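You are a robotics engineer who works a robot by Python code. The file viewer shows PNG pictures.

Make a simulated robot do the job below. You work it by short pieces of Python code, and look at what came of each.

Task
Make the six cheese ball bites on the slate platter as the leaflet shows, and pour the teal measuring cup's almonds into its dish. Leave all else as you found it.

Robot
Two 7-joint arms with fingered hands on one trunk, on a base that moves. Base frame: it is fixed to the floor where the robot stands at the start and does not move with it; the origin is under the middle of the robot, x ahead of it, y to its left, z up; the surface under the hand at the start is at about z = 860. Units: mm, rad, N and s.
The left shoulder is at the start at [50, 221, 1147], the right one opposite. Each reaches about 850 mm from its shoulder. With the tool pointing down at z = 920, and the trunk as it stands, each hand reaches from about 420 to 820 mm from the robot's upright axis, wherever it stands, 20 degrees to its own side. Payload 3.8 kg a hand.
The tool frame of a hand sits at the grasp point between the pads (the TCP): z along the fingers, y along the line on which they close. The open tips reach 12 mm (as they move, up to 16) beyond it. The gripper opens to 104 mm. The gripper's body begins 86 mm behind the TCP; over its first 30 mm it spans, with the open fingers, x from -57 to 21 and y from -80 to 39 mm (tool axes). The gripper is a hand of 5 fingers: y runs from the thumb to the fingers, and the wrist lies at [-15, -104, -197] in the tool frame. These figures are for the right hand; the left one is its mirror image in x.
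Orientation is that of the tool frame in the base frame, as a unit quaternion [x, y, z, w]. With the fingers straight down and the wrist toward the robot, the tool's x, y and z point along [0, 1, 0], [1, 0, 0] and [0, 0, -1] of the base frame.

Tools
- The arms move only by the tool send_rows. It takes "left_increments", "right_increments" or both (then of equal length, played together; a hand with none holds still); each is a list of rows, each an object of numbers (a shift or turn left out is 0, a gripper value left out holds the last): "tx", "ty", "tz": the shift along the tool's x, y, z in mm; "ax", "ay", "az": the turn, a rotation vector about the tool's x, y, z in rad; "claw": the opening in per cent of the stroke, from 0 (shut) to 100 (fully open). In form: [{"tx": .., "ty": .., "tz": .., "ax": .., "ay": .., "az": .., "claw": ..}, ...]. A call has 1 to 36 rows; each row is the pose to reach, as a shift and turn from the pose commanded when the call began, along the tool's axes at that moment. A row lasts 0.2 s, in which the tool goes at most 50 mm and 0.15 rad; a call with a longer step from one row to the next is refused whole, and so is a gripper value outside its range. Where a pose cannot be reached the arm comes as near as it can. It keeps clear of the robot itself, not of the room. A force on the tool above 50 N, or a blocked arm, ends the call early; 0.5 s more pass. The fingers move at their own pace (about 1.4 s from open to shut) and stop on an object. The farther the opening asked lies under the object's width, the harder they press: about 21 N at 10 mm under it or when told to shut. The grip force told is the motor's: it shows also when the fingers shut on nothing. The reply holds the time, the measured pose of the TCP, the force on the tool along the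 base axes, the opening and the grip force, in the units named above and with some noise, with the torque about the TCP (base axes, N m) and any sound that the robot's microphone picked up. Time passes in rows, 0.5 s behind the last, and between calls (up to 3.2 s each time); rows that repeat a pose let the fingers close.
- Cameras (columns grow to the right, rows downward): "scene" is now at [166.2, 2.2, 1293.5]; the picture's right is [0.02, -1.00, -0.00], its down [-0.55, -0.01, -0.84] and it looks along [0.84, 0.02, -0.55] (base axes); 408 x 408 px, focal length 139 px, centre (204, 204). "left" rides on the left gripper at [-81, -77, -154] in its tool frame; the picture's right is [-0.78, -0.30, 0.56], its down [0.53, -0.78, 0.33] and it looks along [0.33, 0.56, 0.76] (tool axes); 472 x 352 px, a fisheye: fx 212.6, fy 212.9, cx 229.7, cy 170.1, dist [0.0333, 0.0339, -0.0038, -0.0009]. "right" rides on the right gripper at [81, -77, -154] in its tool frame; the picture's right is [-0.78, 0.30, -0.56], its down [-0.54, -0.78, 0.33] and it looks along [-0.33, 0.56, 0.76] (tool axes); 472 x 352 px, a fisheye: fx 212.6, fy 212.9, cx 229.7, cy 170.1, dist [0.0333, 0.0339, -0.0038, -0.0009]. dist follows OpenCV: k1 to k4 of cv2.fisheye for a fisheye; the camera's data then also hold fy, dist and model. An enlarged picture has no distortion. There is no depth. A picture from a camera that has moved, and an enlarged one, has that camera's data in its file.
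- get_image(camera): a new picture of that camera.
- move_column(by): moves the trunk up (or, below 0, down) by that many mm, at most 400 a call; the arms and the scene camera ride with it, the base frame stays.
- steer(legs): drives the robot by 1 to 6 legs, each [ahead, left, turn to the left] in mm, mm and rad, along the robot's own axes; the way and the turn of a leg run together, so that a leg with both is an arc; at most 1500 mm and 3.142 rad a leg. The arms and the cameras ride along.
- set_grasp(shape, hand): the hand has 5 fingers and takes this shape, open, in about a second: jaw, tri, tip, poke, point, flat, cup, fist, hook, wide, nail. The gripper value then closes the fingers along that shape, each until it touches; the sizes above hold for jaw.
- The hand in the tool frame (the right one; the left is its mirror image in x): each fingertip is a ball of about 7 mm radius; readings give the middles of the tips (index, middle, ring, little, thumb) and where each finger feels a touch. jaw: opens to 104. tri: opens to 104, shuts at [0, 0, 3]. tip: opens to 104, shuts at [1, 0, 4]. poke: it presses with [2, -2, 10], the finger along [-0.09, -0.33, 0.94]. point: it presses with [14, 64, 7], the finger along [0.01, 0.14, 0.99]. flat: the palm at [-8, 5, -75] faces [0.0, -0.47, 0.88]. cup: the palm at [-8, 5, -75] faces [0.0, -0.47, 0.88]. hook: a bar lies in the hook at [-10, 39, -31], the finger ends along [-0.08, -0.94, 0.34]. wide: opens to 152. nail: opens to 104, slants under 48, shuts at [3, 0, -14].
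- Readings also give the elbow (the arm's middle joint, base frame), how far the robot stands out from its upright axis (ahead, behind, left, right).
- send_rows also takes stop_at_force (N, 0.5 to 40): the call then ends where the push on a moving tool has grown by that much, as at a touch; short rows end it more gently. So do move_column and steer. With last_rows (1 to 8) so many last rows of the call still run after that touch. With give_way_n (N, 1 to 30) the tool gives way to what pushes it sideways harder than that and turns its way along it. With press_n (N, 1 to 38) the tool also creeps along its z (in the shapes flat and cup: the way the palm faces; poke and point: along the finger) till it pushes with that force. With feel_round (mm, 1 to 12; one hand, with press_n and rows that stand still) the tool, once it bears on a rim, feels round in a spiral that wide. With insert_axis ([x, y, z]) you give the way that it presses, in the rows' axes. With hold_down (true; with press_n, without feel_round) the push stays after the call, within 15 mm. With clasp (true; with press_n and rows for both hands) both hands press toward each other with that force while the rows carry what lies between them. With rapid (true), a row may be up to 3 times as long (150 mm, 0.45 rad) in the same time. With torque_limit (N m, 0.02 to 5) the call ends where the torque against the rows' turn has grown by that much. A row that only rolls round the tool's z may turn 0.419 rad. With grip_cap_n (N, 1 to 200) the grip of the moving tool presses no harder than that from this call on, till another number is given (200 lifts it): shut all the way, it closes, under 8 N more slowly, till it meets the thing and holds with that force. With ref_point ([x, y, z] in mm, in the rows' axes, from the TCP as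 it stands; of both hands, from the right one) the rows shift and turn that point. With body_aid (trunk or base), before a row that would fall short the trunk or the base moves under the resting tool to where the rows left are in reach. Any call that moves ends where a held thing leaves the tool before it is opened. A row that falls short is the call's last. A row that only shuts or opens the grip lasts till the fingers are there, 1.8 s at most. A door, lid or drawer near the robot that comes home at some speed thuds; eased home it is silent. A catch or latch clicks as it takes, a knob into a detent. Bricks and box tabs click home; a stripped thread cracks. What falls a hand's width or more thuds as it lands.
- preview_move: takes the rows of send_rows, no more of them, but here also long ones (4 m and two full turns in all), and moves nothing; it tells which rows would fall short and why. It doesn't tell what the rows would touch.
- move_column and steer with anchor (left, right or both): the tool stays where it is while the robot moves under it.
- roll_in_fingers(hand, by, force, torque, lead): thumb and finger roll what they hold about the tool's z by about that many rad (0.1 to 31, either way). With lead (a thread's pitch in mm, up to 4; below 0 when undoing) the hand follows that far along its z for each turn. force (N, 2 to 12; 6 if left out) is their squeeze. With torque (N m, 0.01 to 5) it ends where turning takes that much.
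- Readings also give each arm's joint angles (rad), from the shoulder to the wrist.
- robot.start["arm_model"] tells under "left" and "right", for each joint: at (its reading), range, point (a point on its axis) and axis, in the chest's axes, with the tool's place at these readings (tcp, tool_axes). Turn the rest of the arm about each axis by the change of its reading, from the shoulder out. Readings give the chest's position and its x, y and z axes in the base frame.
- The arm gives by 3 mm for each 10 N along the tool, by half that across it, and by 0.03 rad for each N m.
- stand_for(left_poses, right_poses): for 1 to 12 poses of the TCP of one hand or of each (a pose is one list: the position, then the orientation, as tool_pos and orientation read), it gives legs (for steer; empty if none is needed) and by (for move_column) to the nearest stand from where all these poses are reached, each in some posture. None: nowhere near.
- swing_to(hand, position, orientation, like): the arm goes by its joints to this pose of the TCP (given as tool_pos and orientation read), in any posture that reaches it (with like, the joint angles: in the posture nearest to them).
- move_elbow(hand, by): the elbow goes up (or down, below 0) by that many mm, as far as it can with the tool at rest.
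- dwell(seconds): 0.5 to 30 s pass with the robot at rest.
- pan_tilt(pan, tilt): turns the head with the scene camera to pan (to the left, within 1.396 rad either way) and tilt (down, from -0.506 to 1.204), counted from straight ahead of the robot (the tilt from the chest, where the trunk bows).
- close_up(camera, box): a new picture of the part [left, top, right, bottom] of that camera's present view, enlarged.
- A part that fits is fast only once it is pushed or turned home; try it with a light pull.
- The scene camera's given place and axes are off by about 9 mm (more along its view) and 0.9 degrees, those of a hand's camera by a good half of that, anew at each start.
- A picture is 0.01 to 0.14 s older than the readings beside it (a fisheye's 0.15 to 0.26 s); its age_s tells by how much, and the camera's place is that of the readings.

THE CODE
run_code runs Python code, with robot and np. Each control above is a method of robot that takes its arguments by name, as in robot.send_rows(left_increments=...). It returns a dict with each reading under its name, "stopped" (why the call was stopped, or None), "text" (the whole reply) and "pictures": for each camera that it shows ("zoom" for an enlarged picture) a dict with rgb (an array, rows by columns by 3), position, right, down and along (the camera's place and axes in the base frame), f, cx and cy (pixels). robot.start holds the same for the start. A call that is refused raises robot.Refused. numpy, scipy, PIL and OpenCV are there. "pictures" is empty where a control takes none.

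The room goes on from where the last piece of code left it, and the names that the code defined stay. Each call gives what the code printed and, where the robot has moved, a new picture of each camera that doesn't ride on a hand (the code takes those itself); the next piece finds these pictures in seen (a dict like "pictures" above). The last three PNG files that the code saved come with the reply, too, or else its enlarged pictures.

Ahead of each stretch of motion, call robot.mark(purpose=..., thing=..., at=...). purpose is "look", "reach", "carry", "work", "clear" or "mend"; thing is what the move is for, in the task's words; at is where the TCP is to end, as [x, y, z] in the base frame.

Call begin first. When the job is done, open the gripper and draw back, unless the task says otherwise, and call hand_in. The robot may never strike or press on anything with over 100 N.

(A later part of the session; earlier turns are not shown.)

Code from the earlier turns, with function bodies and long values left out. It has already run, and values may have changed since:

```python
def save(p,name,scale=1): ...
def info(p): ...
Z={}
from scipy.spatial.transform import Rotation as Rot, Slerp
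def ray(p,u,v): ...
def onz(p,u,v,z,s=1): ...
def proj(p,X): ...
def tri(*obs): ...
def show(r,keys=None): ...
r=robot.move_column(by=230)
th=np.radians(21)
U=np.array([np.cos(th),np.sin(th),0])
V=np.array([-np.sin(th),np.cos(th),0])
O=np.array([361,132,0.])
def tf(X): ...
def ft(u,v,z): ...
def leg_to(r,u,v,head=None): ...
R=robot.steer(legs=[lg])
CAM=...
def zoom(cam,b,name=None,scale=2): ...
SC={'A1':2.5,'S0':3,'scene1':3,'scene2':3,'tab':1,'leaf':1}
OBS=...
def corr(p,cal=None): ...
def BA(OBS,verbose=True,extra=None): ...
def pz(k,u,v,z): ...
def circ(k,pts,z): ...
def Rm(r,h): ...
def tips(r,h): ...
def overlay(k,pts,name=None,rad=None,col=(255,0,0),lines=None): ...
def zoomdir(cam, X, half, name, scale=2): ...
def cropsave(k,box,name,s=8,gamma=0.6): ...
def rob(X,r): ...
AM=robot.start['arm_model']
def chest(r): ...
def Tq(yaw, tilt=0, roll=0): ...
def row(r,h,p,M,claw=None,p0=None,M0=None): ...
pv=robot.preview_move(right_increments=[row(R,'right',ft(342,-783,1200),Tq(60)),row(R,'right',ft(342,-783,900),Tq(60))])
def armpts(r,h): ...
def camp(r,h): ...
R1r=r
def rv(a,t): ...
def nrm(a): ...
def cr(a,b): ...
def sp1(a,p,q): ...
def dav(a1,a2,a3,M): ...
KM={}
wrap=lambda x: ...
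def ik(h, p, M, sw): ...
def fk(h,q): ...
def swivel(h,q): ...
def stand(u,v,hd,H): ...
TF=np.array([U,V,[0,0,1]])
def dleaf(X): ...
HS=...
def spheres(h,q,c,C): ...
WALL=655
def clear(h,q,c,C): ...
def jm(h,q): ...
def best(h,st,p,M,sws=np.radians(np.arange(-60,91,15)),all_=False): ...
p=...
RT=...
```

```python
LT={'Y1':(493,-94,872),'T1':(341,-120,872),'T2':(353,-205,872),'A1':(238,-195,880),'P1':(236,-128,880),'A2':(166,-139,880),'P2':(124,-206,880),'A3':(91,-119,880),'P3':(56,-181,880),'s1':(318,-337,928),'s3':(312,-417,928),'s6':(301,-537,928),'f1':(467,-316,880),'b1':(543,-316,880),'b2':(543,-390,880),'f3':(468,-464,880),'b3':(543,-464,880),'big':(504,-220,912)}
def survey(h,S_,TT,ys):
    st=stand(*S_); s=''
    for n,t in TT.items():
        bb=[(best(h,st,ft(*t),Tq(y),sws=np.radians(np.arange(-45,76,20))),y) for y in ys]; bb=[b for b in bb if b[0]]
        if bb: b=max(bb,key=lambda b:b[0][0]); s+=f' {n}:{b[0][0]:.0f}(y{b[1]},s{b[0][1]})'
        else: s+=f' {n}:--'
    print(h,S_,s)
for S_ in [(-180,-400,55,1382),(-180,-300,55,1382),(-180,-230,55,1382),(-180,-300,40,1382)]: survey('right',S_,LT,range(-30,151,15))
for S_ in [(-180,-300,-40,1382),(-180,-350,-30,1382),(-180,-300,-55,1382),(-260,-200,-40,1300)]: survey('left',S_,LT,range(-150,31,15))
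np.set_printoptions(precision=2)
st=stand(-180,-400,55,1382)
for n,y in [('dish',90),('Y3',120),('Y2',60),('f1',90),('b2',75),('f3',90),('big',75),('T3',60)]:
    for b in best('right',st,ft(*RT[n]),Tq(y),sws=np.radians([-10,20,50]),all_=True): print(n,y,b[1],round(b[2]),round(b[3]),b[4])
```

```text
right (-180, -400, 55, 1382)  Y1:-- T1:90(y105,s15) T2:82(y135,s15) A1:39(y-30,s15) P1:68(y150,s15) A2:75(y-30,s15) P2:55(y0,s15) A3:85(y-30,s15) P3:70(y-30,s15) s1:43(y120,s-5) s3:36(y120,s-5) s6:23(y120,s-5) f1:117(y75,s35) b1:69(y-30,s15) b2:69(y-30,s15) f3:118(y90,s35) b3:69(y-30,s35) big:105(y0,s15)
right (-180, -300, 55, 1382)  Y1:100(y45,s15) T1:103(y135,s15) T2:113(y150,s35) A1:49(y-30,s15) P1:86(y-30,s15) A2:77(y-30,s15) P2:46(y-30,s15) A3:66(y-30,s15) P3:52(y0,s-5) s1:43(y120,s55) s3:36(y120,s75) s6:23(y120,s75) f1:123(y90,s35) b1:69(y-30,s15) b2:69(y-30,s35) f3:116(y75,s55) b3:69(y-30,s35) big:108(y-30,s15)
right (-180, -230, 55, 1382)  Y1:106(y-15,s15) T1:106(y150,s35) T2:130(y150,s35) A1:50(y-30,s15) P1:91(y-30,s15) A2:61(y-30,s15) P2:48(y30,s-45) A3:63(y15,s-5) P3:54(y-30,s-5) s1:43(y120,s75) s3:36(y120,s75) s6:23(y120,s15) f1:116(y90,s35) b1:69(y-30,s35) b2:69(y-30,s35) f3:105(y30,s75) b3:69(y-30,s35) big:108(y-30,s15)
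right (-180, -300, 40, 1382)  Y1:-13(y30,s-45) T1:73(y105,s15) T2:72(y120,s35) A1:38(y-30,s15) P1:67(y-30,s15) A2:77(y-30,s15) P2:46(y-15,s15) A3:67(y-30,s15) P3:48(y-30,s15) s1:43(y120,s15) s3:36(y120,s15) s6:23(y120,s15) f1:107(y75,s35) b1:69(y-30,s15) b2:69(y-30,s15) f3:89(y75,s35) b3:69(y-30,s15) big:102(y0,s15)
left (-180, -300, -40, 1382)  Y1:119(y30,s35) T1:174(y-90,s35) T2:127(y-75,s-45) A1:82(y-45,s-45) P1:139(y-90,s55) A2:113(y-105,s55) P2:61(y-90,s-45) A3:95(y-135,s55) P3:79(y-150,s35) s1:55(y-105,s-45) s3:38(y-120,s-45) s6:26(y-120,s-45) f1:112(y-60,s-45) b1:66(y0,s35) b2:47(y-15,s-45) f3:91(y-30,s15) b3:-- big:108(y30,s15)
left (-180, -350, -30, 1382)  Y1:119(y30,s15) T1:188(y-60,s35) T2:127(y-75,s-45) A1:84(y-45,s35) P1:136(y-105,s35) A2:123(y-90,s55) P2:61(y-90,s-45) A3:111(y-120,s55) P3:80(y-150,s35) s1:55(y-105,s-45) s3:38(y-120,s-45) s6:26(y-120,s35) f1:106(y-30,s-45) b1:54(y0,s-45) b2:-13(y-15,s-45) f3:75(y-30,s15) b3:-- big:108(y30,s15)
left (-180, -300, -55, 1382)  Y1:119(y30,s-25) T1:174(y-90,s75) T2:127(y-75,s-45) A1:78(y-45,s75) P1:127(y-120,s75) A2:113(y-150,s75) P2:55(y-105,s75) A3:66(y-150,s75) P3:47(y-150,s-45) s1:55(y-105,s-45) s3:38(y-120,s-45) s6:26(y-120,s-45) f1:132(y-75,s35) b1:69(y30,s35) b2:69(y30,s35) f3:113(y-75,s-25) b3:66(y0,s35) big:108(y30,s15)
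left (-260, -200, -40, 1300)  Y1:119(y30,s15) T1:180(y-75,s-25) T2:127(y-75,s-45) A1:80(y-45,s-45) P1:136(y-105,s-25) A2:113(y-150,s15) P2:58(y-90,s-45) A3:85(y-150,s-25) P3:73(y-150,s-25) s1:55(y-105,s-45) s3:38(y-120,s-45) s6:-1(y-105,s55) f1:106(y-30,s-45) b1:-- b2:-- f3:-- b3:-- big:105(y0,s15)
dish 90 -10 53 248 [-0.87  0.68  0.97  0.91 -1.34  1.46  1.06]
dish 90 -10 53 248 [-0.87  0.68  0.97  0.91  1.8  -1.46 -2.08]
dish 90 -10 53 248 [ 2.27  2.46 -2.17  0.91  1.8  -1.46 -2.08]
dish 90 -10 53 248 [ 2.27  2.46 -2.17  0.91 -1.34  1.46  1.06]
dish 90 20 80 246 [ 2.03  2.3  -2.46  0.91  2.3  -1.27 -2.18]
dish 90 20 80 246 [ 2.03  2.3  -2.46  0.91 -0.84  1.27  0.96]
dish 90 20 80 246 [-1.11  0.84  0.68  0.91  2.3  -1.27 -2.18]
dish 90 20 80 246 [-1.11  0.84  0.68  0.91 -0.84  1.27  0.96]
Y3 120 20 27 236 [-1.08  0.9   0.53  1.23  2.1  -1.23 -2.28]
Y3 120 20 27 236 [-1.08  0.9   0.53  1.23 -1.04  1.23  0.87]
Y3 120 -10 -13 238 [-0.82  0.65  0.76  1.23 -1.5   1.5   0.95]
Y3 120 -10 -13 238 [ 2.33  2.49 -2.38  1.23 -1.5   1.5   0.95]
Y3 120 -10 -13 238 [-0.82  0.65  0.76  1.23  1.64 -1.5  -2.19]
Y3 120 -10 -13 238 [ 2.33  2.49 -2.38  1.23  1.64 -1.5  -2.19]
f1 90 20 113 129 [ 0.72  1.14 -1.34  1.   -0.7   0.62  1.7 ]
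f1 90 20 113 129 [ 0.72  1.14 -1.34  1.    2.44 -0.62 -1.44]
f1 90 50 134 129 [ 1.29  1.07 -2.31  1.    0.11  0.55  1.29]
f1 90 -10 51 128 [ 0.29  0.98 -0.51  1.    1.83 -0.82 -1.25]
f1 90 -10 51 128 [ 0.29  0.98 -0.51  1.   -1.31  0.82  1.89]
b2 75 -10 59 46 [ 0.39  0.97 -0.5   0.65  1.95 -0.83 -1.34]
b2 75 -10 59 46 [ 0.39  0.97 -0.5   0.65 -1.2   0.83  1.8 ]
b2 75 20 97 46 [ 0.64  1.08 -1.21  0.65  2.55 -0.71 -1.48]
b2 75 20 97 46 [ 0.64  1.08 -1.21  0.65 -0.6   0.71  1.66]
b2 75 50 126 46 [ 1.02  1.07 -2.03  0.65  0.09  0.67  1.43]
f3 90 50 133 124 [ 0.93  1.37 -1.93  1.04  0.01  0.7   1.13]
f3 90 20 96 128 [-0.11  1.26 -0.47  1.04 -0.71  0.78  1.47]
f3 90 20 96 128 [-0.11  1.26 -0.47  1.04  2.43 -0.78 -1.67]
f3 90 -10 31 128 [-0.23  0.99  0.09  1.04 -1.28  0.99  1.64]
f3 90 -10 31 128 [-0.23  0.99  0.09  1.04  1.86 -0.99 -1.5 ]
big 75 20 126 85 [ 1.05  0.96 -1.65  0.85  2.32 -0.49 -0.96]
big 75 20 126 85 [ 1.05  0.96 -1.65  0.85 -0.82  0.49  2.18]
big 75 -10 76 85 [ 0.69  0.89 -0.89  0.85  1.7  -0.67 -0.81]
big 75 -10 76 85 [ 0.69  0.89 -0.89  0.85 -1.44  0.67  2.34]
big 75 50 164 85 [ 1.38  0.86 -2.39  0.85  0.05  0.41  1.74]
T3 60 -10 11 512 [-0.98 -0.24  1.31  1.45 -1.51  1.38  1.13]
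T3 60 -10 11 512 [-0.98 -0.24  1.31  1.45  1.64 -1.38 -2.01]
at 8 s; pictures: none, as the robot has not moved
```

```python
ALL={**{k:RT[k] for k in ['dish','Y3','Y2','T3']},'mcup':(490,-649,890),**LT}
def best2(h,st,p,M,sws):
    o=[b for b in best(h,st,p,M,sws=np.radians(sws),all_=True) if b[4][5]>0.25 and b[4][1]<2.0]
    return o[0] if o else None
def survey(h,S_,TT,ys,sws=(0,20,40)):
    st=stand(*S_); s=''
    for n,t in TT.items():
        bb=[(best2(h,st,ft(*t),Tq(y),sws),y) for y in ys]; bb=[b for b in bb if b[0]]
        if bb:
            b=max(bb,key=lambda b:b[0][0]); ok=[y for x,y in bb if x[0]>25]; s+=f' {n}:{b[0][0]:.0f}(y{b[1]},s{b[0][1]})[{min(ok) if ok else ""}..{max(ok) if ok else ""}]'
        else: s+=f' {n}:--'
    print(h,S_,s,'\n')
for S_ in [(-180,-600,-55,1382),(-180,-520,-55,1382),(-180,-440,-55,1382),(-180,-360,-55,1382),(-180,-440,-70,1382),(-180,-440,-42,1382)]: survey('left',S_,ALL,range(-150,16,15))
```

```text
left (-180, -600, -55, 1382)  dish:74(y-135,s0)[-150..-105] Y3:26(y-120,s0)[-120..-120] Y2:91(y0,s20)[-60..15] T3:19(y-30,s20)[..] mcup:109(y-75,s40)[-105..15] Y1:-11(y15,s0)[..] T1:35(y-45,s0)[-45..-30] T2:55(y-75,s0)[-90..-45] A1:34(y-150,s0)[-150..-105] P1:49(y-150,s0)[-150..-75] A2:22(y-135,s0)[..] P2:8(y-135,s0)[..] A3:14(y-120,s0)[..] P3:10(y-45,s0)[..] s1:32(y-150,s0)[-150..-135] s3:38(y-120,s40)[-150..-120] s6:26(y-120,s0)[-120..-120] f1:67(y-60,s0)[-75..0] b1:63(y15,s20)[-30..15] b2:66(y0,s20)[-45..15] f3:109(y-75,s40)[-105..-30] b3:66(y15,s40)[-60..15] big:64(y-30,s0)[-30..15] 

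left (-180, -520, -55, 1382)  dish:60(y-120,s20)[-135..-105] Y3:26(y-120,s40)[-120..-120] Y2:32(y-30,s0)[-30..-30] T3:20(y-45,s20)[..] mcup:108(y-75,s20)[-90..15] Y1:69(y0,s0)[-15..15] T1:50(y-75,s0)[-90..-45] T2:83(y-120,s0)[-150..-60] A1:28(y-150,s0)[-150..-150] P1:32(y-150,s0)[-150..-120] A2:13(y-150,s0)[..] P2:2(y-150,s0)[..] A3:7(y-45,s0)[..] P3:5(y-75,s0)[..] s1:45(y-120,s40)[-150..-120] s3:38(y-120,s40)[-150..-120] s6:26(y-120,s40)[-120..-120] f1:104(y-75,s0)[-90..0] b1:66(y0,s20)[-60..15] b2:66(y15,s40)[-60..15] f3:119(y-90,s40)[-120..15] b3:66(y15,s40)[-75..15] big:67(y-45,s0)[-60..15] 

left (-180, -440, -55, 1382)  dish:32(y-105,s40)[-105..-105] Y3:26(y-120,s40)[-120..-120] Y2:-- T3:20(y-45,s0)[..] mcup:103(y-45,s20)[-75..15] Y1:79(y-30,s0)[-30..15] T1:85(y-135,s0)[-150..-75] T2:93(y-135,s0)[-150..-75] A1:29(y-150,s0)[-150..-150] P1:27(y-150,s0)[-150..-150] A2:9(y-150,s0)[..] P2:0(y-150,s0)[..] A3:4(y-60,s0)[..] P3:-- s1:55(y-105,s40)[-150..-90] s3:38(y-120,s40)[-150..-120] s6:26(y-120,s0)[-120..-120] f1:120(y-75,s40)[-105..15] b1:66(y15,s40)[-60..15] b2:66(y15,s40)[-75..15] f3:119(y-90,s20)[-120..15] b3:66(y0,s40)[-75..15] big:87(y-60,s0)[-75..15] 

left (-180, -360, -55, 1382)  dish:-1(y-45,s40)[..] Y3:26(y-120,s40)[-120..-120] Y2:-- T3:20(y-45,s0)[..] mcup:47(y-30,s0)[-45..-15] Y1:86(y-45,s0)[-60..15] T1:90(y-150,s0)[-150..-75] T2:109(y-135,s0)[-150..-60] A1:41(y-150,s0)[-150..-135] P1:30(y-150,s0)[-150..-150] A2:9(y-150,s0)[..] P2:5(y-150,s0)[..] A3:-- P3:-- s1:55(y-105,s0)[-150..-90] s3:38(y-120,s0)[-150..-120] s6:26(y-120,s0)[-120..-120] f1:132(y-75,s40)[-120..15] b1:66(y15,s40)[-75..15] b2:66(y0,s40)[-75..15] f3:117(y-75,s0)[-105..15] b3:66(y0,s40)[-60..15] big:95(y-75,s40)[-90..15] 

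left (-180, -440, -70, 1382)  dish:62(y-135,s0)[-135..-105] Y3:26(y-120,s40)[-120..-120] Y2:39(y-30,s0)[-45..-15] T3:20(y-45,s20)[..] mcup:109(y-75,s20)[-105..15] Y1:44(y-30,s0)[-30..15] T1:48(y-150,s0)[-150..-90] T2:47(y-150,s0)[-150..-105] A1:9(y-150,s0)[..] P1:11(y-150,s0)[..] A2:8(y-60,s0)[..] P2:4(y-90,s0)[..] A3:8(y-105,s0)[..] P3:3(y-135,s0)[..] s1:13(y-150,s0)[..] s3:31(y-135,s40)[-150..-135] s6:26(y-120,s40)[-120..-120] f1:84(y-105,s0)[-120..-45] b1:51(y-60,s20)[-75..15] b2:60(y-15,s0)[-75..15] f3:115(y-105,s20)[-135..15] b3:66(y15,s40)[-90..15] big:49(y-75,s0)[-75..-60] 

left (-180, -440, -42, 1382)  dish:0(y-45,s40)[..] Y3:26(y-120,s40)[-120..-120] Y2:-- T3:20(y-45,s0)[..] mcup:48(y-30,s0)[-30..-15] Y1:87(y0,s20)[-30..15] T1:106(y-105,s0)[-150..0] T2:112(y-105,s40)[-150..-15] A1:57(y-150,s0)[-150..-90] P1:70(y-150,s0)[-150..-90] A2:33(y-150,s0)[-150..-135] P2:24(y-150,s0)[..] A3:8(y-150,s0)[..] P3:0(y-150,s0)[..] s1:55(y-105,s20)[-150..-90] s3:38(y-120,s0)[-150..-120] s6:26(y-120,s0)[-120..-120] f1:112(y-60,s0)[-90..15] b1:66(y0,s40)[-45..15] b2:66(y0,s40)[-60..15] f3:108(y-75,s20)[-90..15] b3:66(y0,s40)[-45..15] big:99(y-15,s20)[-75..15]
at 8 s; pictures: none, as the robot has not moved
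```

```python
np.set_printoptions(precision=1)
def jac(h,q):
    p,M,P,Ax=fk(h,q); return np.r_[np.cross(Ax,p-P).T,Ax.T],p,M
def track(h,q,st,poses,sub=3):
    # least-change prediction of the joints along tool poses
    c,C=st; q=np.array(q,float); out=[]; k=KM[h]
    for p1,M1 in poses:
        p1=C.T@(p1-c);M1=C.T@M1
        for it in range(12):
            J,p,M=jac(h,q); e=np.r_[(p1-p)/1000,Rot.from_matrix(M1@M.T).as_rotvec()]; J[:3]/=1000
            if np.linalg.norm(e)<2e-4: break
            dq=J.T@np.linalg.solve(J@J.T+1e-5*np.eye(6),e); dq*=min(1,.08/np.abs(dq).max()); q=q+dq
        out.append(q.copy())
    return np.array(out)
from scipy.interpolate import PchipInterpolator
def path(way,step=40,rstep=.12,ease=True,corner=25):
    # way: list of (p,M,claw); smooth path with rounded corners, eased ends
    P=np.array([w[0] for w in way],float); Rs=Rot.from_matrix(np.array([w[1] for w in way])); cl=np.array([w[2] for w in way],float)
    seg=np.maximum(np.maximum(np.linalg.norm(np.diff(P,axis=0),axis=1)/step,(Rs[:-1].inv()*Rs[1:]).magnitude()/rstep),.05); s=np.r_[0,np.cumsum(seg)]
    ss=np.linspace(0,s[-1],400); Pd=np.c_[[np.interp(ss,s,P[:,i]) for i in range(3)]].T; w=int(400*(corner/step)/s[-1]) if len(way)>2 else 0
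    if w>0:
        w=min(w,150); ext=np.r_[2*Pd[0]-Pd[w:0:-1],Pd,2*Pd[-1]-Pd[-2:-w-2:-1]]; kk=np.ones(2*w+1)/(2*w+1); Pd=np.c_[[np.convolve(ext[:,i],kk,'valid') for i in range(3)]].T
    n=int(np.ceil(s[-1]+(1.3 if ease else 0))); wts=np.ones(n)
    if ease and n>=3: wts[0]=.55; wts[-1]=.35; wts[-2]=.8
    t=np.minimum(np.cumsum(wts)/wts.sum()*s[-1],s[-1]); Ms=Slerp(s,Rs)(t).as_matrix()
    return [(np.array([np.interp(x,ss,Pd[:,i]) for i in range(3)]),Ms[j],float(np.interp(x,s,cl))) for j,x in enumerate(t)]
CMD={h:(np.array(R[h+'_tool_pos']),Rm(R,h),100.) for h in ['left','right']}
LOG=[]
def rows_of(h,pp):
    p0,M0,_=CMD[h]; return [row(R,h,p,M,c,p0,M0) for p,M,c in pp]
def check(h,pp,q=None,st=None,verbose=True):
    st=st or chest(R); Q=track(h,R[h+'_joint angles'] if q is None else q,st,[(p,M) for p,M,_ in pp]); cl=np.array([clear(h,q,*st) for q in Q]); J=np.array([jm(h,q) for q in Q])
    if verbose: print(f'rows {len(pp)} leaflet {cl[:,0].min():.0f}@{cl[:,0].argmin()} wall {cl[:,1].min():.0f} jointmargin {J.min():.2f}(j{J.min(0).argmin()+1}) swivel {[round(np.degrees(swivel(h,q))) for q in Q[::max(1,len(Q)//6)]]}->{np.degrees(swivel(h,Q[-1])):.0f} q {np.round(Q[-1],2).tolist()}')
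    return Q
def state(h='left'):
    q=np.array(R[h+'_joint angles']); M=Rm(R,h); y=TF@M[:,1]
    print(f"t={R['time_s']} stop={R['stopped']} tcp {tf(R[h+'_tool_pos'])} err {TF@(np.array(R[h+'_tool_pos'])-CMD[h][0])} rot {Rot.from_matrix(M@CMD[h][1].T).as_rotvec()*1e3} yaw {np.degrees(np.arctan2(y[1],y[0])):.1f} F {R[h+'_wrist_force']} w {R[h+'_width']} g {R[h+'_grip_force']} sw {np.degrees(swivel(h,q)):.0f} clr {np.array(clear(h,q,*chest(R)))} q {np.round(q,2).tolist()} H {R['chest position'][2]}")
    for k in R:
        if any(s in k for s in ['touch','sound','heard','short','feel']): print('   ',k,':',R[k])
def run(h,pp,**kw):
    global R
    q0=np.array(R[h+'_joint angles']); R=robot.send_rows(**{h+'_increments':rows_of(h,pp)},**kw); LOG.append((h,q0,pp,R))
    if R['stopped'] or 'press_n' in kw: CMD[h]=(np.array(R[h+'_tool_pos']),Rm(R,h),pp[-1][2])
    else: CMD[h]=pp[-1]
    state(h); return R
def shot(cam,name,scale=2):
    p=robot.get_image(camera=cam)['pictures'][cam]; p['cam']=cam; Z[name]=p; CAM[name]=cam; SC[name]=scale; save(p,name+'.png',scale); return p
pp=path([CMD['left'],(ft(215,-190,1225),Tq(-75),100)]); check('left',pp)
pv=robot.preview_move(left_increments=rows_of('left',pp)); print(pv['text'])
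M=Tq(-75); pc=dict(Z['left2']); pc['position']=ft(215,-190,1225)+M@[-81,-77,-154]; pc['right']=M@[-.78,-.3,.56]; pc['down']=M@[.53,-.78,.33]; pc['along']=M@[.33,.56,.76]
print(proj(pc,np.array([ft(-274+x,-440+y,z) for x,y,z in [(100,0,860),(-50,125,860),(-50,-125,860),(50,0,1100),(130,0,1300)]])))
```

```text
rows 13 leaflet 159@12 wall 369 jointmargin 0.12(j6) swivel [-52, -53, -54, -54, -55, -55, -55]->-55 q [0.82, 0.65, -0.23, 1.53, 1.38, -1.84, -0.84]
every row is in reach
left fingertips at the last pose, as now bent (base frame): [[658.0, -19.0, 1222.0], [673.0, -10.0, 1221.0], [687.0, -1.0, 1225.0], [697.0, 10.0, 1244.0], [595.0, 79.0, 1223.0]]
[[ 425.7   96.7]
 [ 499.4  117.7]
 [ 444.    49.9]
 [ 462.7    9.7]
 [ 426.8 -103.6]]
at 8 s; pictures: scene
```

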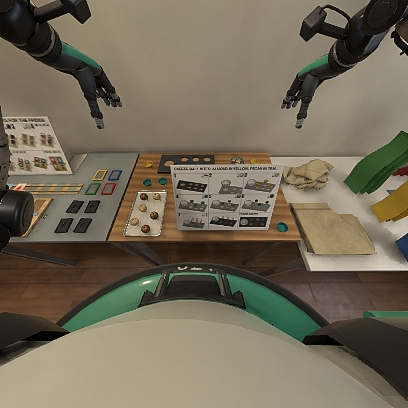

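```python
c,C=chest(R); p=ft(215,-190,1230); M=Tq(-78)
qs=[q for q in ik('left',C.T@(p-c),C.T@M,np.radians(15)) if q[5]<0]; print(np.round(qs,2).tolist())
def swing(h,p,M,q):
    global R
    R=robot.swing_to(hand=h,position=[float(x) for x in p],orientation=Rot.from_matrix(M).as_quat().tolist(),like=[float(x) for x in q]); CMD[h]=(np.array(p),M,CMD[h][2]); state(h)
robot.mark(purpose='reach',thing='dish',at=p.tolist())
swing('left',p,M,qs[0])
shot('left','L3'); zoom('left',[350,0,472,190],'L3z')
```

```text
[[2.07, 1.02, -2.12, 1.5, 2.41, -1.14, -1.13], [-1.08, 2.12, 1.02, 1.5, 2.41, -1.14, -1.13]]
t=11.3 stop=None tcp [ 216.4 -190.4 1230.4] err [ 1.4 -0.4  0.4] rot [-1.9 -0.6  2.4] yaw -77.9 F [-0.2, -0.1, -0.3] w 103.9 g 0.1 sw 11 clr [163.1 375.8] q [1.97, 1.05, -1.99, 1.5, 2.34, -1.17, -1.09] H 1383.6
at 11 s; pictures: scene, L3.png, L3z.png
```

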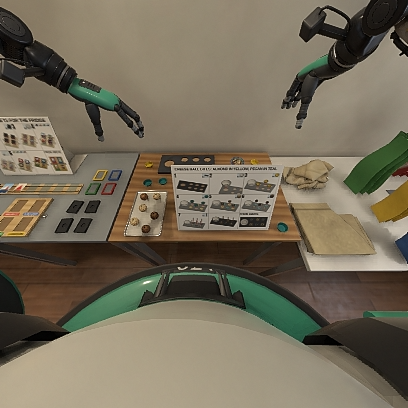

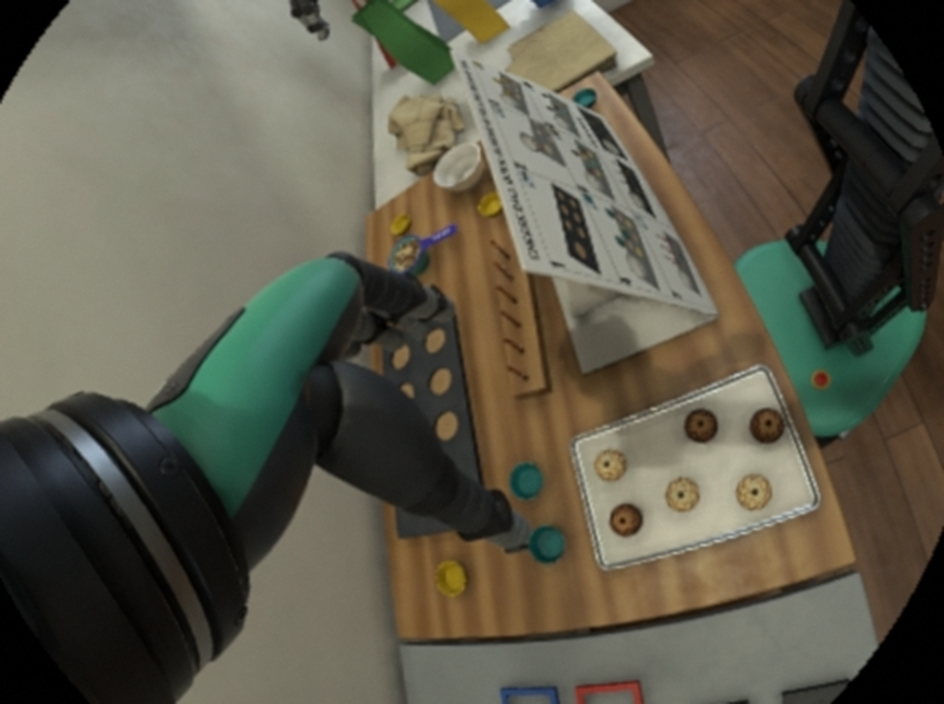

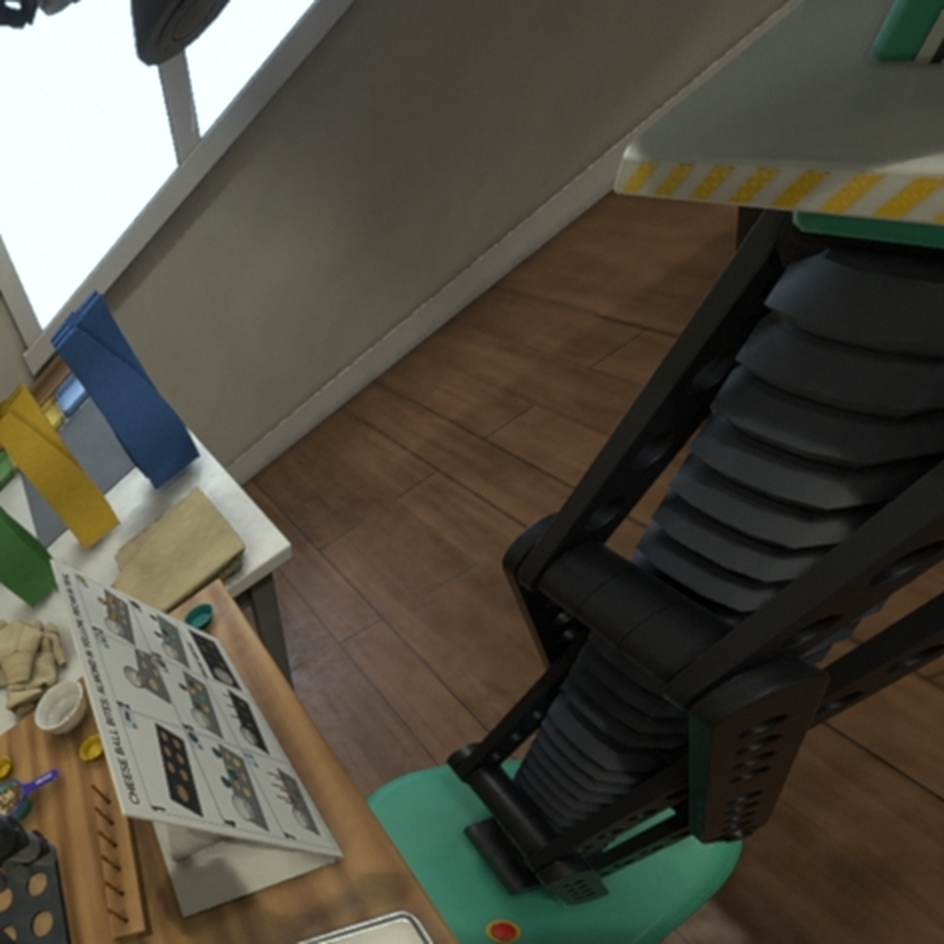

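```python
def sym(k,a,b):
    q=corr(Z[k]); Rs=[]
    for (u,v),s in ((a,1),(b,-1)):
        o,d=ray(q,u/2,v/2); o2=rob(o,R); d2=rob(o+d,R)-o2; Rs.append((o2*[1,s,1],d2*[1,s,1]))
    A_=sum(np.eye(3)-np.outer(d,d) for o,d in Rs); b_=sum((np.eye(3)-np.outer(d,d))@o for o,d in Rs); X=np.linalg.solve(A_,b_); return X,[round(np.linalg.norm(np.cross(X-o,d)),1) for o,d in Rs]
print('mid bar',sym('L3z',(690,690),(535,572)),sym('L3z',(672,690),(522,580)))
print('low bar',sym('L3z',(548,872),(468,765)))
def ony(k,u,v,y):
    o,d=ray(corr(Z[k]),u/2,v/2); o2=rob(o,R); d2=rob(o+d,R)-o2; return o2+d2*(y-o2[1])/d2[1]
for y in (-80,-100,-120): print(y,'upper rail',ony('L3z',765,212,y),'rail low',ony('L3z',522,580,y),'cap',ony('L3z',503,562,y))
for y in (100,120,140): print(y,'side plate',ony('L3z',692,715,y),ony('L3z',825,680,y),ony('L3z',755,835,y))
for y in (-100,-130,-160): print(y,'chest corner',ony('L3z',616,190,y),ony('L3z',943,222,-y*0.3))
zoom('left',[225,110,300,215],'L3a');zoom('left',[195,60,265,145],'L3b');zoom('left',[280,185,410,290],'L3c')
```

```text
mid bar (array([ 79.5,  90.9, 906.7]), [np.float64(0.1), np.float64(0.1)]) (array([ 90.3,  87.4, 910.3]), [np.float64(1.6), np.float64(1.6)])
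low bar (array([ 70. , 105.3, 520.5]), [np.float64(3.1), np.float64(3.1)])
-80 upper rail [  33.2  -80.  1105.7] rail low [ 97.3 -80.  918.2] cap [119.  -80.  954.3]
-100 upper rail [  14.6 -100.  1091.4] rail low [  82.  -100.   894.4] cap [ 104.7 -100.   932.4]
-120 upper rail [  -4.1 -120.  1077.1] rail low [  66.6 -120.   870.6] cap [  90.5 -120.   910.4]
100 side plate [ 72.6 100.  879.2] [ -7.6 100.  853.5] [-193.8  100.   373. ]
120 side plate [103.3 120.  926.8] [ 30.7 120.  903.6] [-138.   120.   468.3]
140 side plate [134.  140.  974.5] [ 68.9 140.  953.6] [-82.2 140.  563.5]
-100 chest corner [ 100.  -100.  1158.9] [  61.3   30.  1129.5]
-130 chest corner [  78.2 -130.  1142.4] [  72.    39.  1137.6]
-160 chest corner [  56.5 -160.  1125.9] [  82.8   48.  1145.8]
at 11 s; pictures: L3a.png, L3b.png, L3c.png
```

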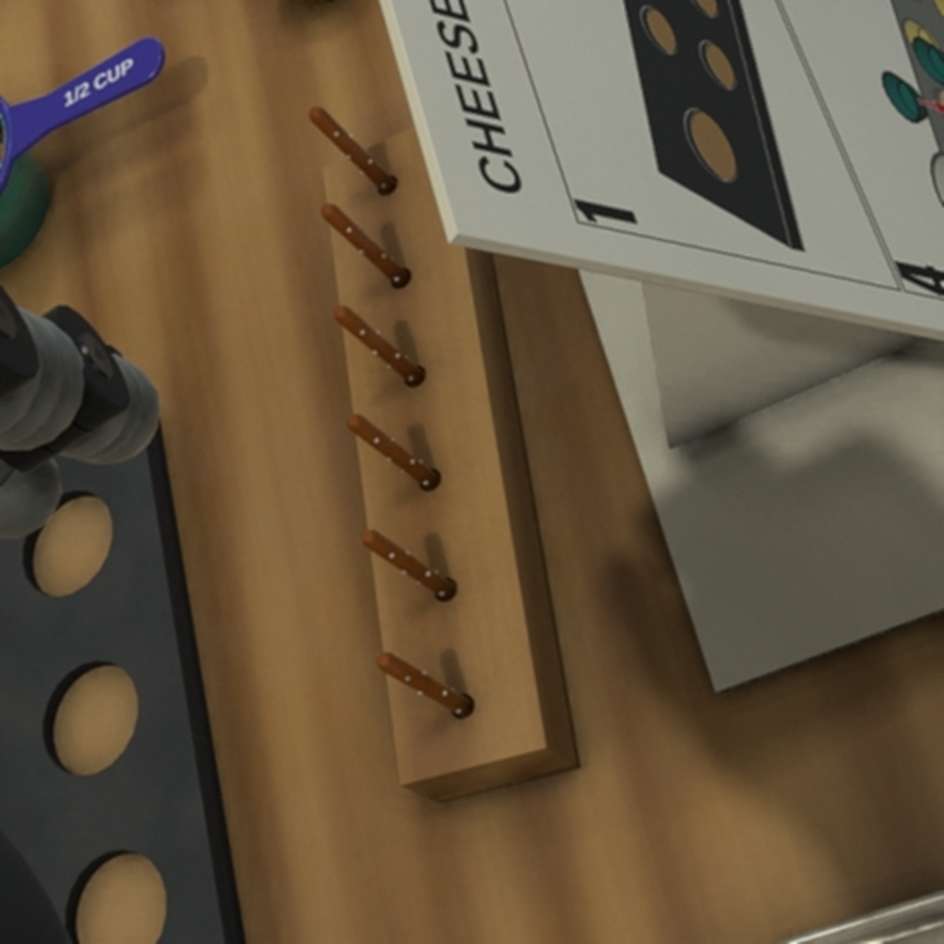

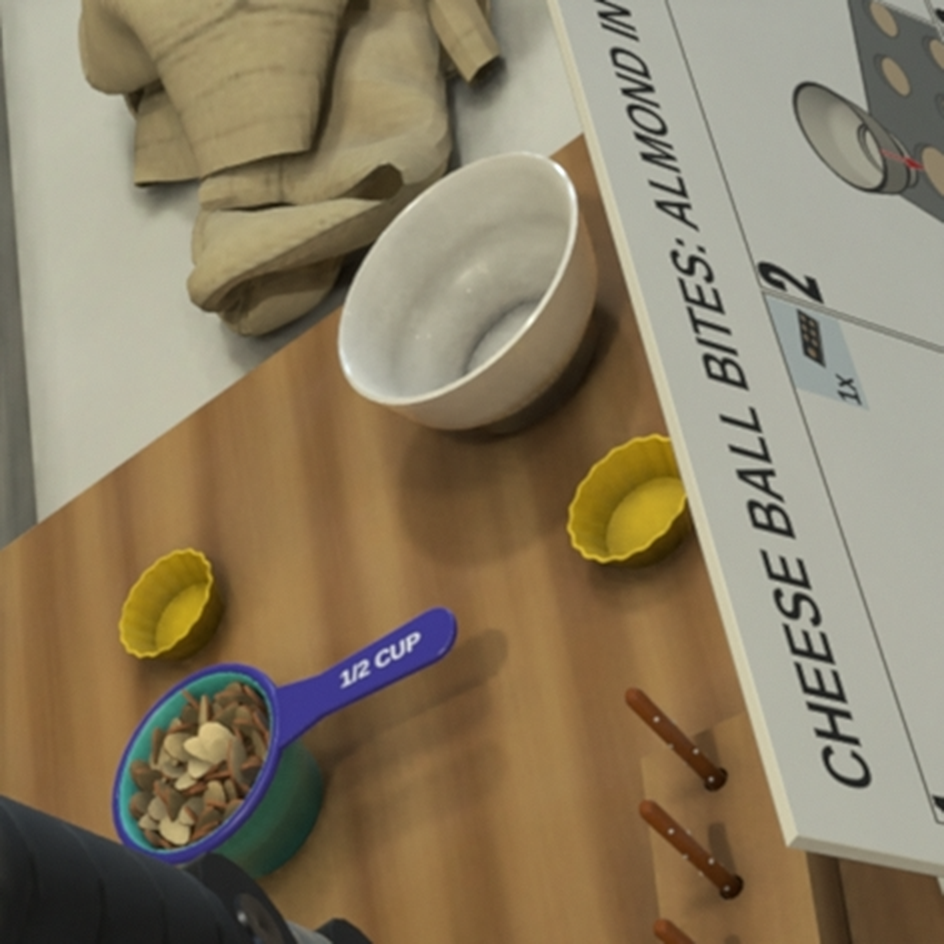

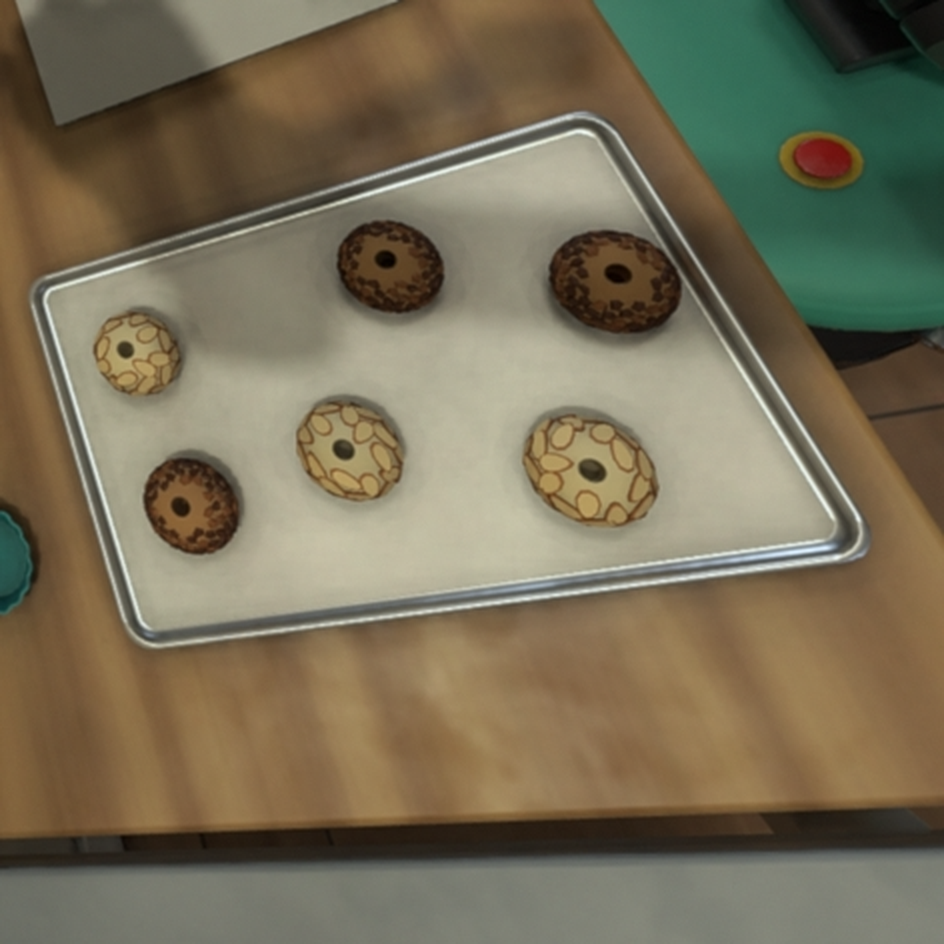

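```python
def addobs(k,d):
    for n,uv in d.items(): OBS.setdefault(n,[]).append((k,*uv))
addobs('L3a',dict(s6=(317,116),s5=(329,212),s4=(342,314),s3=(356,423),s2=(371,539),s1=(386,661),h6=(387,183),h5=(400,276.5),h4=(414,376),h3=(429.5,479.5),h2=(445,589),h1=(462,705.5),rBL=(401,783),rFL=(546,747),lTL=(451,240),lbaseL=(714,690),f3=(68,545),f2=(90,717),f1=(116,908)))
addobs('L3b',dict(Y2=(167,604),mcup=(197,762),mC=(381,659),s6=(635,697),h6=(714,777),s5=(648,809),h5=(730,885),lTL=(788,845)))
addobs('L3c',dict(A1=(125,350),P1=(180,507),A2=(343,450),P2=(385,259),A3=(592,470),P3=(618,273),lbaseL=(58,124)))
addobs('L3',dict(lTR=(455,53),lBL=(717,315),Y1=(451,579),T1=(547.5,545),T2=(526,481),T3=(586,97),pBL=(399,538)))
OBS.pop('dish');OBS.pop('dishbot')
R2tips=dict(left=np.array([[-6,58.6,3],[11,59,4.2],[28.2,59.8,-.2],[0,-59.7,2.2]]))
pl=Z['fl']; Ml=np.array([pl['right'],pl['down'],pl['along']]).T
CT=np.array([[-.78,-.3,.56],[.53,-.78,.33],[.33,.56,.76]]).T
# camera mount in the tool frame, from a picture and the readings beside it
CT=Rm(R,'left').T@np.array([Z['L3']['right'],Z['L3']['down'],Z['L3']['along']]).T; CP=Rm(R,'left').T@(np.array(Z['L3']['position'])-R['left_tool_pos']); print(np.round(CT.T,4).tolist(),CP)
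flt=dict(pl); flt['position']=CP; flt['right'],flt['down'],flt['along']=CT.T
FT=np.array([[487,138],[431,185],[354,220],[684,764]])
def extra(cal,X):
    e=(proj(corr(flt,cal),R2tips['left'])*2-FT).ravel()/5
    hs=[X[n][2] for n in ['big','b1','b2','b3','f1','f2','f3','pFL','pBL','pFR','pBR']]; hb=[X[n][2] for n in ['A1','A2','A3','P1','P2','P3']]; hc=[X[n][2] for n in ['Y1','Y2','Y3','T1','T2','T3']]; hh=[X['h%d'%i][2] for i in range(1,7)]
    return np.concatenate([e]+[(np.array(a)-np.mean(a))/.4 for a in (hs,hb,hc,hh)])
PT,SD=BA(OBS,extra=extra)
for n in PT: print(n,tf(PT[n]),SD[n],end=' | ')
print()
for z in (909,912,915): print(z,circ('r2a',[(463,680),(595,536),(728,680),(595,821),(500,578),(690,778)],z),circ('L3b',[(338,345),(390,405),(470,378),(560,278),(579,205),(525,152),(440,182),(368,255)],z))
print('rack foot',[pz('L3a',579,766,z) for z in (856,858,860)],tf(PT['rFL']))
```

```text
[[-0.7765, -0.2973, 0.5556], [0.5343, -0.7779, 0.3306], [0.334, 0.5535, 0.7629]] [ -79.4  -78.  -153.2]
  big residual B1 mC [-1.3  2.6]
  big residual L0 A1 [-3.5  0.8]
  big residual L3 lBL [2.3 1.6]
  big residual L3a lbaseL [2.9 0.3]
  big residual R0 A2 [ 2.5 -0.6]
  big residual l2a mcup [-2.3  1.1]
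  big residual l2c pFR [1.9 1.6]
  big residual r2a pFR [ 0.1 -3.2]
  big residual right1 tBL [ 3.8 -0.7]
  big residual scene2 lBR [-3.6  0.2]
rms 0.9058731493708657
[[10.8  3.  18.4 -0.4 -8.8 -8.7]
 [-1.8  1.7 -3.7 -1.4 -1.4  5.2]
 [ 3.2 -6.3 -2.6 -7.8  2.9 -9.1]]
[[1.3 1.4 1.3 1.8 2.  1.7]
 [0.5 0.5 0.9 1.5 1.4 2. ]
 [1.2 1.1 1.1 1.9 1.4 2. ]]
[[-0.3  0.1  0.  -0.2 -0.3 -0. ]
 [ 0.1  0.1  0.  -0.5  0.3  0.5]
 [-0.4  0.   0.3 -0.3 -0.7 -0.1]
 [-0.1  0.   0.2  1.1  1.3  5.5]
 [ 0.2  0.1  0.1 -0.1  0.2  0.2]
 [ 0.1  0.   0.1 -0.  -0.1 -0.3]
 [ 0.3  0.3 -0.6 -1.3 -0.5 -1.8]
 [-0.2 -0.2 -0.1  0.5 -0.4 -1.1]
 [ 0.2 -0.1 -0.   0.3  0.4  0.2]] [['A1', 'scene1'], ['B1', 'right1'], ['L0'], ['L3', 'L3a', 'L3b', 'L3c'], ['R0'], ['S0', 'leaf', 'tab'], ['l2a', 'l2b', 'l2c', 'l2d'], ['r2a', 'r2b', 'right2'], ['scene2']]
pFL [ 424.7 -164.1  872.3] [1.  1.1 1.4] | pBL [ 584.6 -162.9  872.3] [1.2 1.2 1.4] | pBR [ 587.5 -511.9  872.4] [1.4 1.2 1.4] | pFR [ 426.8 -512.5  872.1] [1.1 1.  1.4] | big [ 504.3 -222.6  872.4] [1.1 1.  1.4] | b1 [ 544.  -317.4  872.4] [1.2 1.  1.4] | b2 [ 544.2 -391.7  872.4] [1.2 1.1 1.4] | b3 [ 544.6 -465.6  872.4] [1.3 1.1 1.4] | f1 [ 467.5 -318.4  872.8] [1.  0.9 1.4] | f2 [ 468.5 -392.1  872.5] [1.1 0.9 1.4] | f3 [ 469.1 -466.1  872.2] [1.1 1.  1.4] | rFL [ 296.7 -318.   885.5] [0.8 0.7 1.4] | rBL [ 345.3 -321.7  886.9] [0.9 0.7 1.4] | rFR [ 276.1 -556.9  884.8] [1.1 1.1 1.7] | h1 [ 319.7 -339.   887.2] [0.9 0.8 1.3] | h2 [ 316.3 -378.8  887.3] [0.9 0.8 1.3] | h3 [ 312.8 -418.6  887.3] [0.9 0.8 1.3] | h4 [ 309.4 -458.5  887.3] [1.  0.9 1.3] | h5 [ 306.  -498.7  887.5] [1.  0.9 1.3] | h6 [ 302.7 -538.6  887.5] [1.1 1.  1.3] | s1 [ 319.8 -339.1  938.1] [0.8 0.7 1.3] | s2 [ 316.4 -378.8  937.6] [0.8 0.8 1.3] | s3 [ 313.2 -418.8  937.5] [0.9 0.8 1.3] | s4 [ 309.7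 -458.5  937.7] [0.9 0.9 1.3] | s5 [ 306.5 -498.8  937. ] [1.  0.9 1.3] | s6 [ 303.  -538.7  936.9] [1.  1.  1.3] | P1 [ 236.8 -130.3  898.7] [0.8 0.7 1.3] | A1 [ 239.8 -197.3  898.9] [0.8 0.7 1.3] | A2 [ 167.6 -141.3  898.8] [0.7 0.7 1.3] | P2 [ 125.7 -208.3  898.9] [0.7 0.7 1.3] | A3 [  92.2 -121.   898.7] [0.7 0.7 1.3] | P3 [  56.4 -183.5  898.6] [0.7 0.7 1.3] | Y1 [493.8 -95.3 874.1] [1.  1.1 1.4] | T1 [ 342.  -122.1  874.1] [0.8 0.8 1.4] | T2 [ 354.  -207.3  874.1] [0.8 0.8 1.4] | Y2 [ 519.4 -766.5  873.9] [1.7 1.4 1.4] | Y3 [ 312.6 -677.9  874.3] [1.3 1.2 1.4] | T3 [  73.7 -815.   874.1] [1.6 1.6 1.4] | mcup [ 491.2 -648.7  900.3] [1.4 1.2 1.5] | mC [ 407.2 -645.1  900.9] [1.3 1.2 1.5] | lTL [ 208.7 -325.8 1123.1] [0.6 0.6 1.1] | lTR [ 216.6 -748.8 1114. ] [1.7 1.5 2.3] | lBL [  57.1 -329.3  862.9] [0.9 0.8 1.7] | lBR [  64.1 -749.8  862.6] [1.7 1.6 1.8] | lbaseL [ 248.  -325.1  863.9] [0.9 0.7 1.6] | tBR [ 635.3 -881.3  857.9] [6.8 3.2 5. ] | tBL [620.6  -6.9 857.4] [1.4 1.9 1.9] | 
909 (array([ 346.4, -786.4]), np.float64(106.6), array([-0.3, -0.1, -0.1,  0.1,  0.3,  0. ])) (array([ 350. , -788.8]), np.float64(106.7), array([ 0.1,  0.5, -0.5, -0.4,  0.6,  0.2, -0.5,  0.1]))
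912 (array([ 345.5, -785.5]), np.float64(106.0), array([-0.3, -0.1, -0.1,  0.1,  0.3,  0. ])) (array([ 348.6, -784.6]), np.float64(106.0), array([ 0.1,  0.5, -0.5, -0.4,  0.6,  0.2, -0.5,  0.1]))
915 (array([ 344.6, -784.6]), np.float64(105.4), array([-0.3, -0.1, -0.1,  0.1,  0.3,  0. ])) (array([ 347.1, -780.5]), np.float64(105.4), array([ 0.1,  0.5, -0.5, -0.4,  0.6,  0.2, -0.5,  0.1]))
rack foot [array([ 298.4, -319.6,  856. ]), array([ 297.8, -318.9,  858. ]), array([ 297.1, -318.1,  860. ])] [ 296.7 -318.   885.5]
at 11 s; pictures: none, as the robot has not moved
```

```python
G={n:tf(PT[n]) for n in PT}; G['dish']=np.array([346,-785,912.])
def P_(n,z,du=0,dv=0): return ft(G[n][0]+du,G[n][1]+dv,z)
def sim(h,st,q,ways):
    for nm,w in ways:
        pp=path(w); print(nm,end=': '); q=check(h,pp,q,st)[-1]
    return q
for S_ in [(-185,-570,-55,1383),(-185,-545,-60,1383)]:
    st=stand(*S_); q=np.array(R['left_joint angles']); p,M,_,_=fk('left',q); w0=(st[0]+st[1]@p,st[1]@M,100); print(S_,tf(w0[0]))
    W=lambda n,z,y:(P_(n,z),Tq(y),100)
    sim('left',st,q,[('dish',[w0,W('dish',1060,-125),W('dish',903,-125)]),('big',[W('dish',903,-125),W('dish',1010,-125),(ft(450,-560,1030),Tq(-90),100),W('big',990,-45),W('big',912,-45)]),
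     ('Y3',[W('big',912,-45),W('big',1000,-45),(ft(420,-560,1010),Tq(-100),100),W('Y3',950,-120),W('Y3',872,-120)]),('f1',[W('Y3',872,-120),W('Y3',980,-120),W('f1',980,-70),W('f1',880,-70)]),
     ('Y2',[W('f1',880,-70),W('f1',960,-70),W('Y2',960,-40),W('Y2',872,-40)]),('b2',[W('Y2',872,-40),W('Y2',950,-40),W('b2',950,-40),W('b2',880,-40)])])
```

```text
(-185, -570, -55, 1383) [ 302.6 -826.8 1229.3]
dish: rows 10 leaflet 74@9 wall 184 jointmargin 0.26(j5) swivel [12, 13, 15, 17, 19, 22, 24, 26, 27, 28]->28 q [1.23, 0.88, -1.98, 1.06, 2.6, -0.74, -1.68]
big: rows 21 leaflet 76@0 wall 79 jointmargin -0.15(j3) swivel [27, 23, 20, 17, 18, 19, 20]->16 q [2.35, 2.07, -2.72, 0.67, 2.46, -0.85, -1.52]
Y3: rows 19 leaflet 28@18 wall 79 jointmargin -0.03(j3) swivel [19, 21, 20, 19, 22, 29, 37]->37 q [1.25, 1.16, -2.16, 1.41, 2.73, -0.51, -1.84]
f1: rows 17 leaflet 30@0 wall 119 jointmargin -0.32(j3) swivel [36, 27, 22, 20, 19, 18, 18, 21, 19]->19 q [2.42, 2.06, -2.88, 0.86, 2.45, -0.89, -1.75]
Y2: rows 17 leaflet 120@0 wall 64 jointmargin -0.19(j3) swivel [21, 22, 25, 29, 30, 31, 32, 36, 40]->40 q [1.2, 0.76, -2.14, 0.78, 1.47, -0.2, 0.7]
b2: rows 15 leaflet 107@14 wall 39 jointmargin -0.88(j3) swivel [39, 34, 34, 35, 35, 37, 40, 31]->31 q [2.74, 1.85, -3.45, 0.94, 2.65, -0.37, -1.2]
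(-185, -545, -60, 1383) [ 278.3 -843.3 1229.3]
dish: rows 11 leaflet 74@10 wall 183 jointmargin 0.23(j5) swivel [11, 12, 14, 15, 17, 20, 23, 25, 28, 29, 29]->29 q [1.23, 0.95, -1.99, 1.08, 2.64, -0.71, -1.67]
big: rows 21 leaflet 76@0 wall 79 jointmargin 0.07(j3) swivel [29, 23, 19, 15, 16, 17, 16]->13 q [2.19, 2.2, -2.49, 0.8, 2.35, -0.81, -1.45]
Y3: rows 19 leaflet 28@18 wall 79 jointmargin 0.04(j5) swivel [15, 17, 17, 16, 20, 30, 40]->40 q [1.28, 1.21, -2.22, 1.44, 2.82, -0.47, -1.88]
f1: rows 17 leaflet 30@0 wall 119 jointmargin -0.07(j3) swivel [38, 28, 19, 16, 14, 14, 13, 13, 11]->11 q [2.28, 2.19, -2.63, 0.95, 2.28, -0.88, -1.66]
Y2: rows 17 leaflet 120@0 wall 64 jointmargin 0.02(j3) swivel [13, 15, 19, 26, 30, 30, 29, 34, 39]->39 q [1.18, 0.84, -2.09, 0.82, 1.31, -0.22, 0.86]
b2: rows 15 leaflet 104@14 wall 39 jointmargin -0.43(j3) swivel [37, 31, 31, 33, 35, 33, 28, 23]->23 q [2.42, 1.97, -3.0, 1.02, 2.32, -0.37, -0.98]
at 11 s; pictures: none, as the robot has not moved
```

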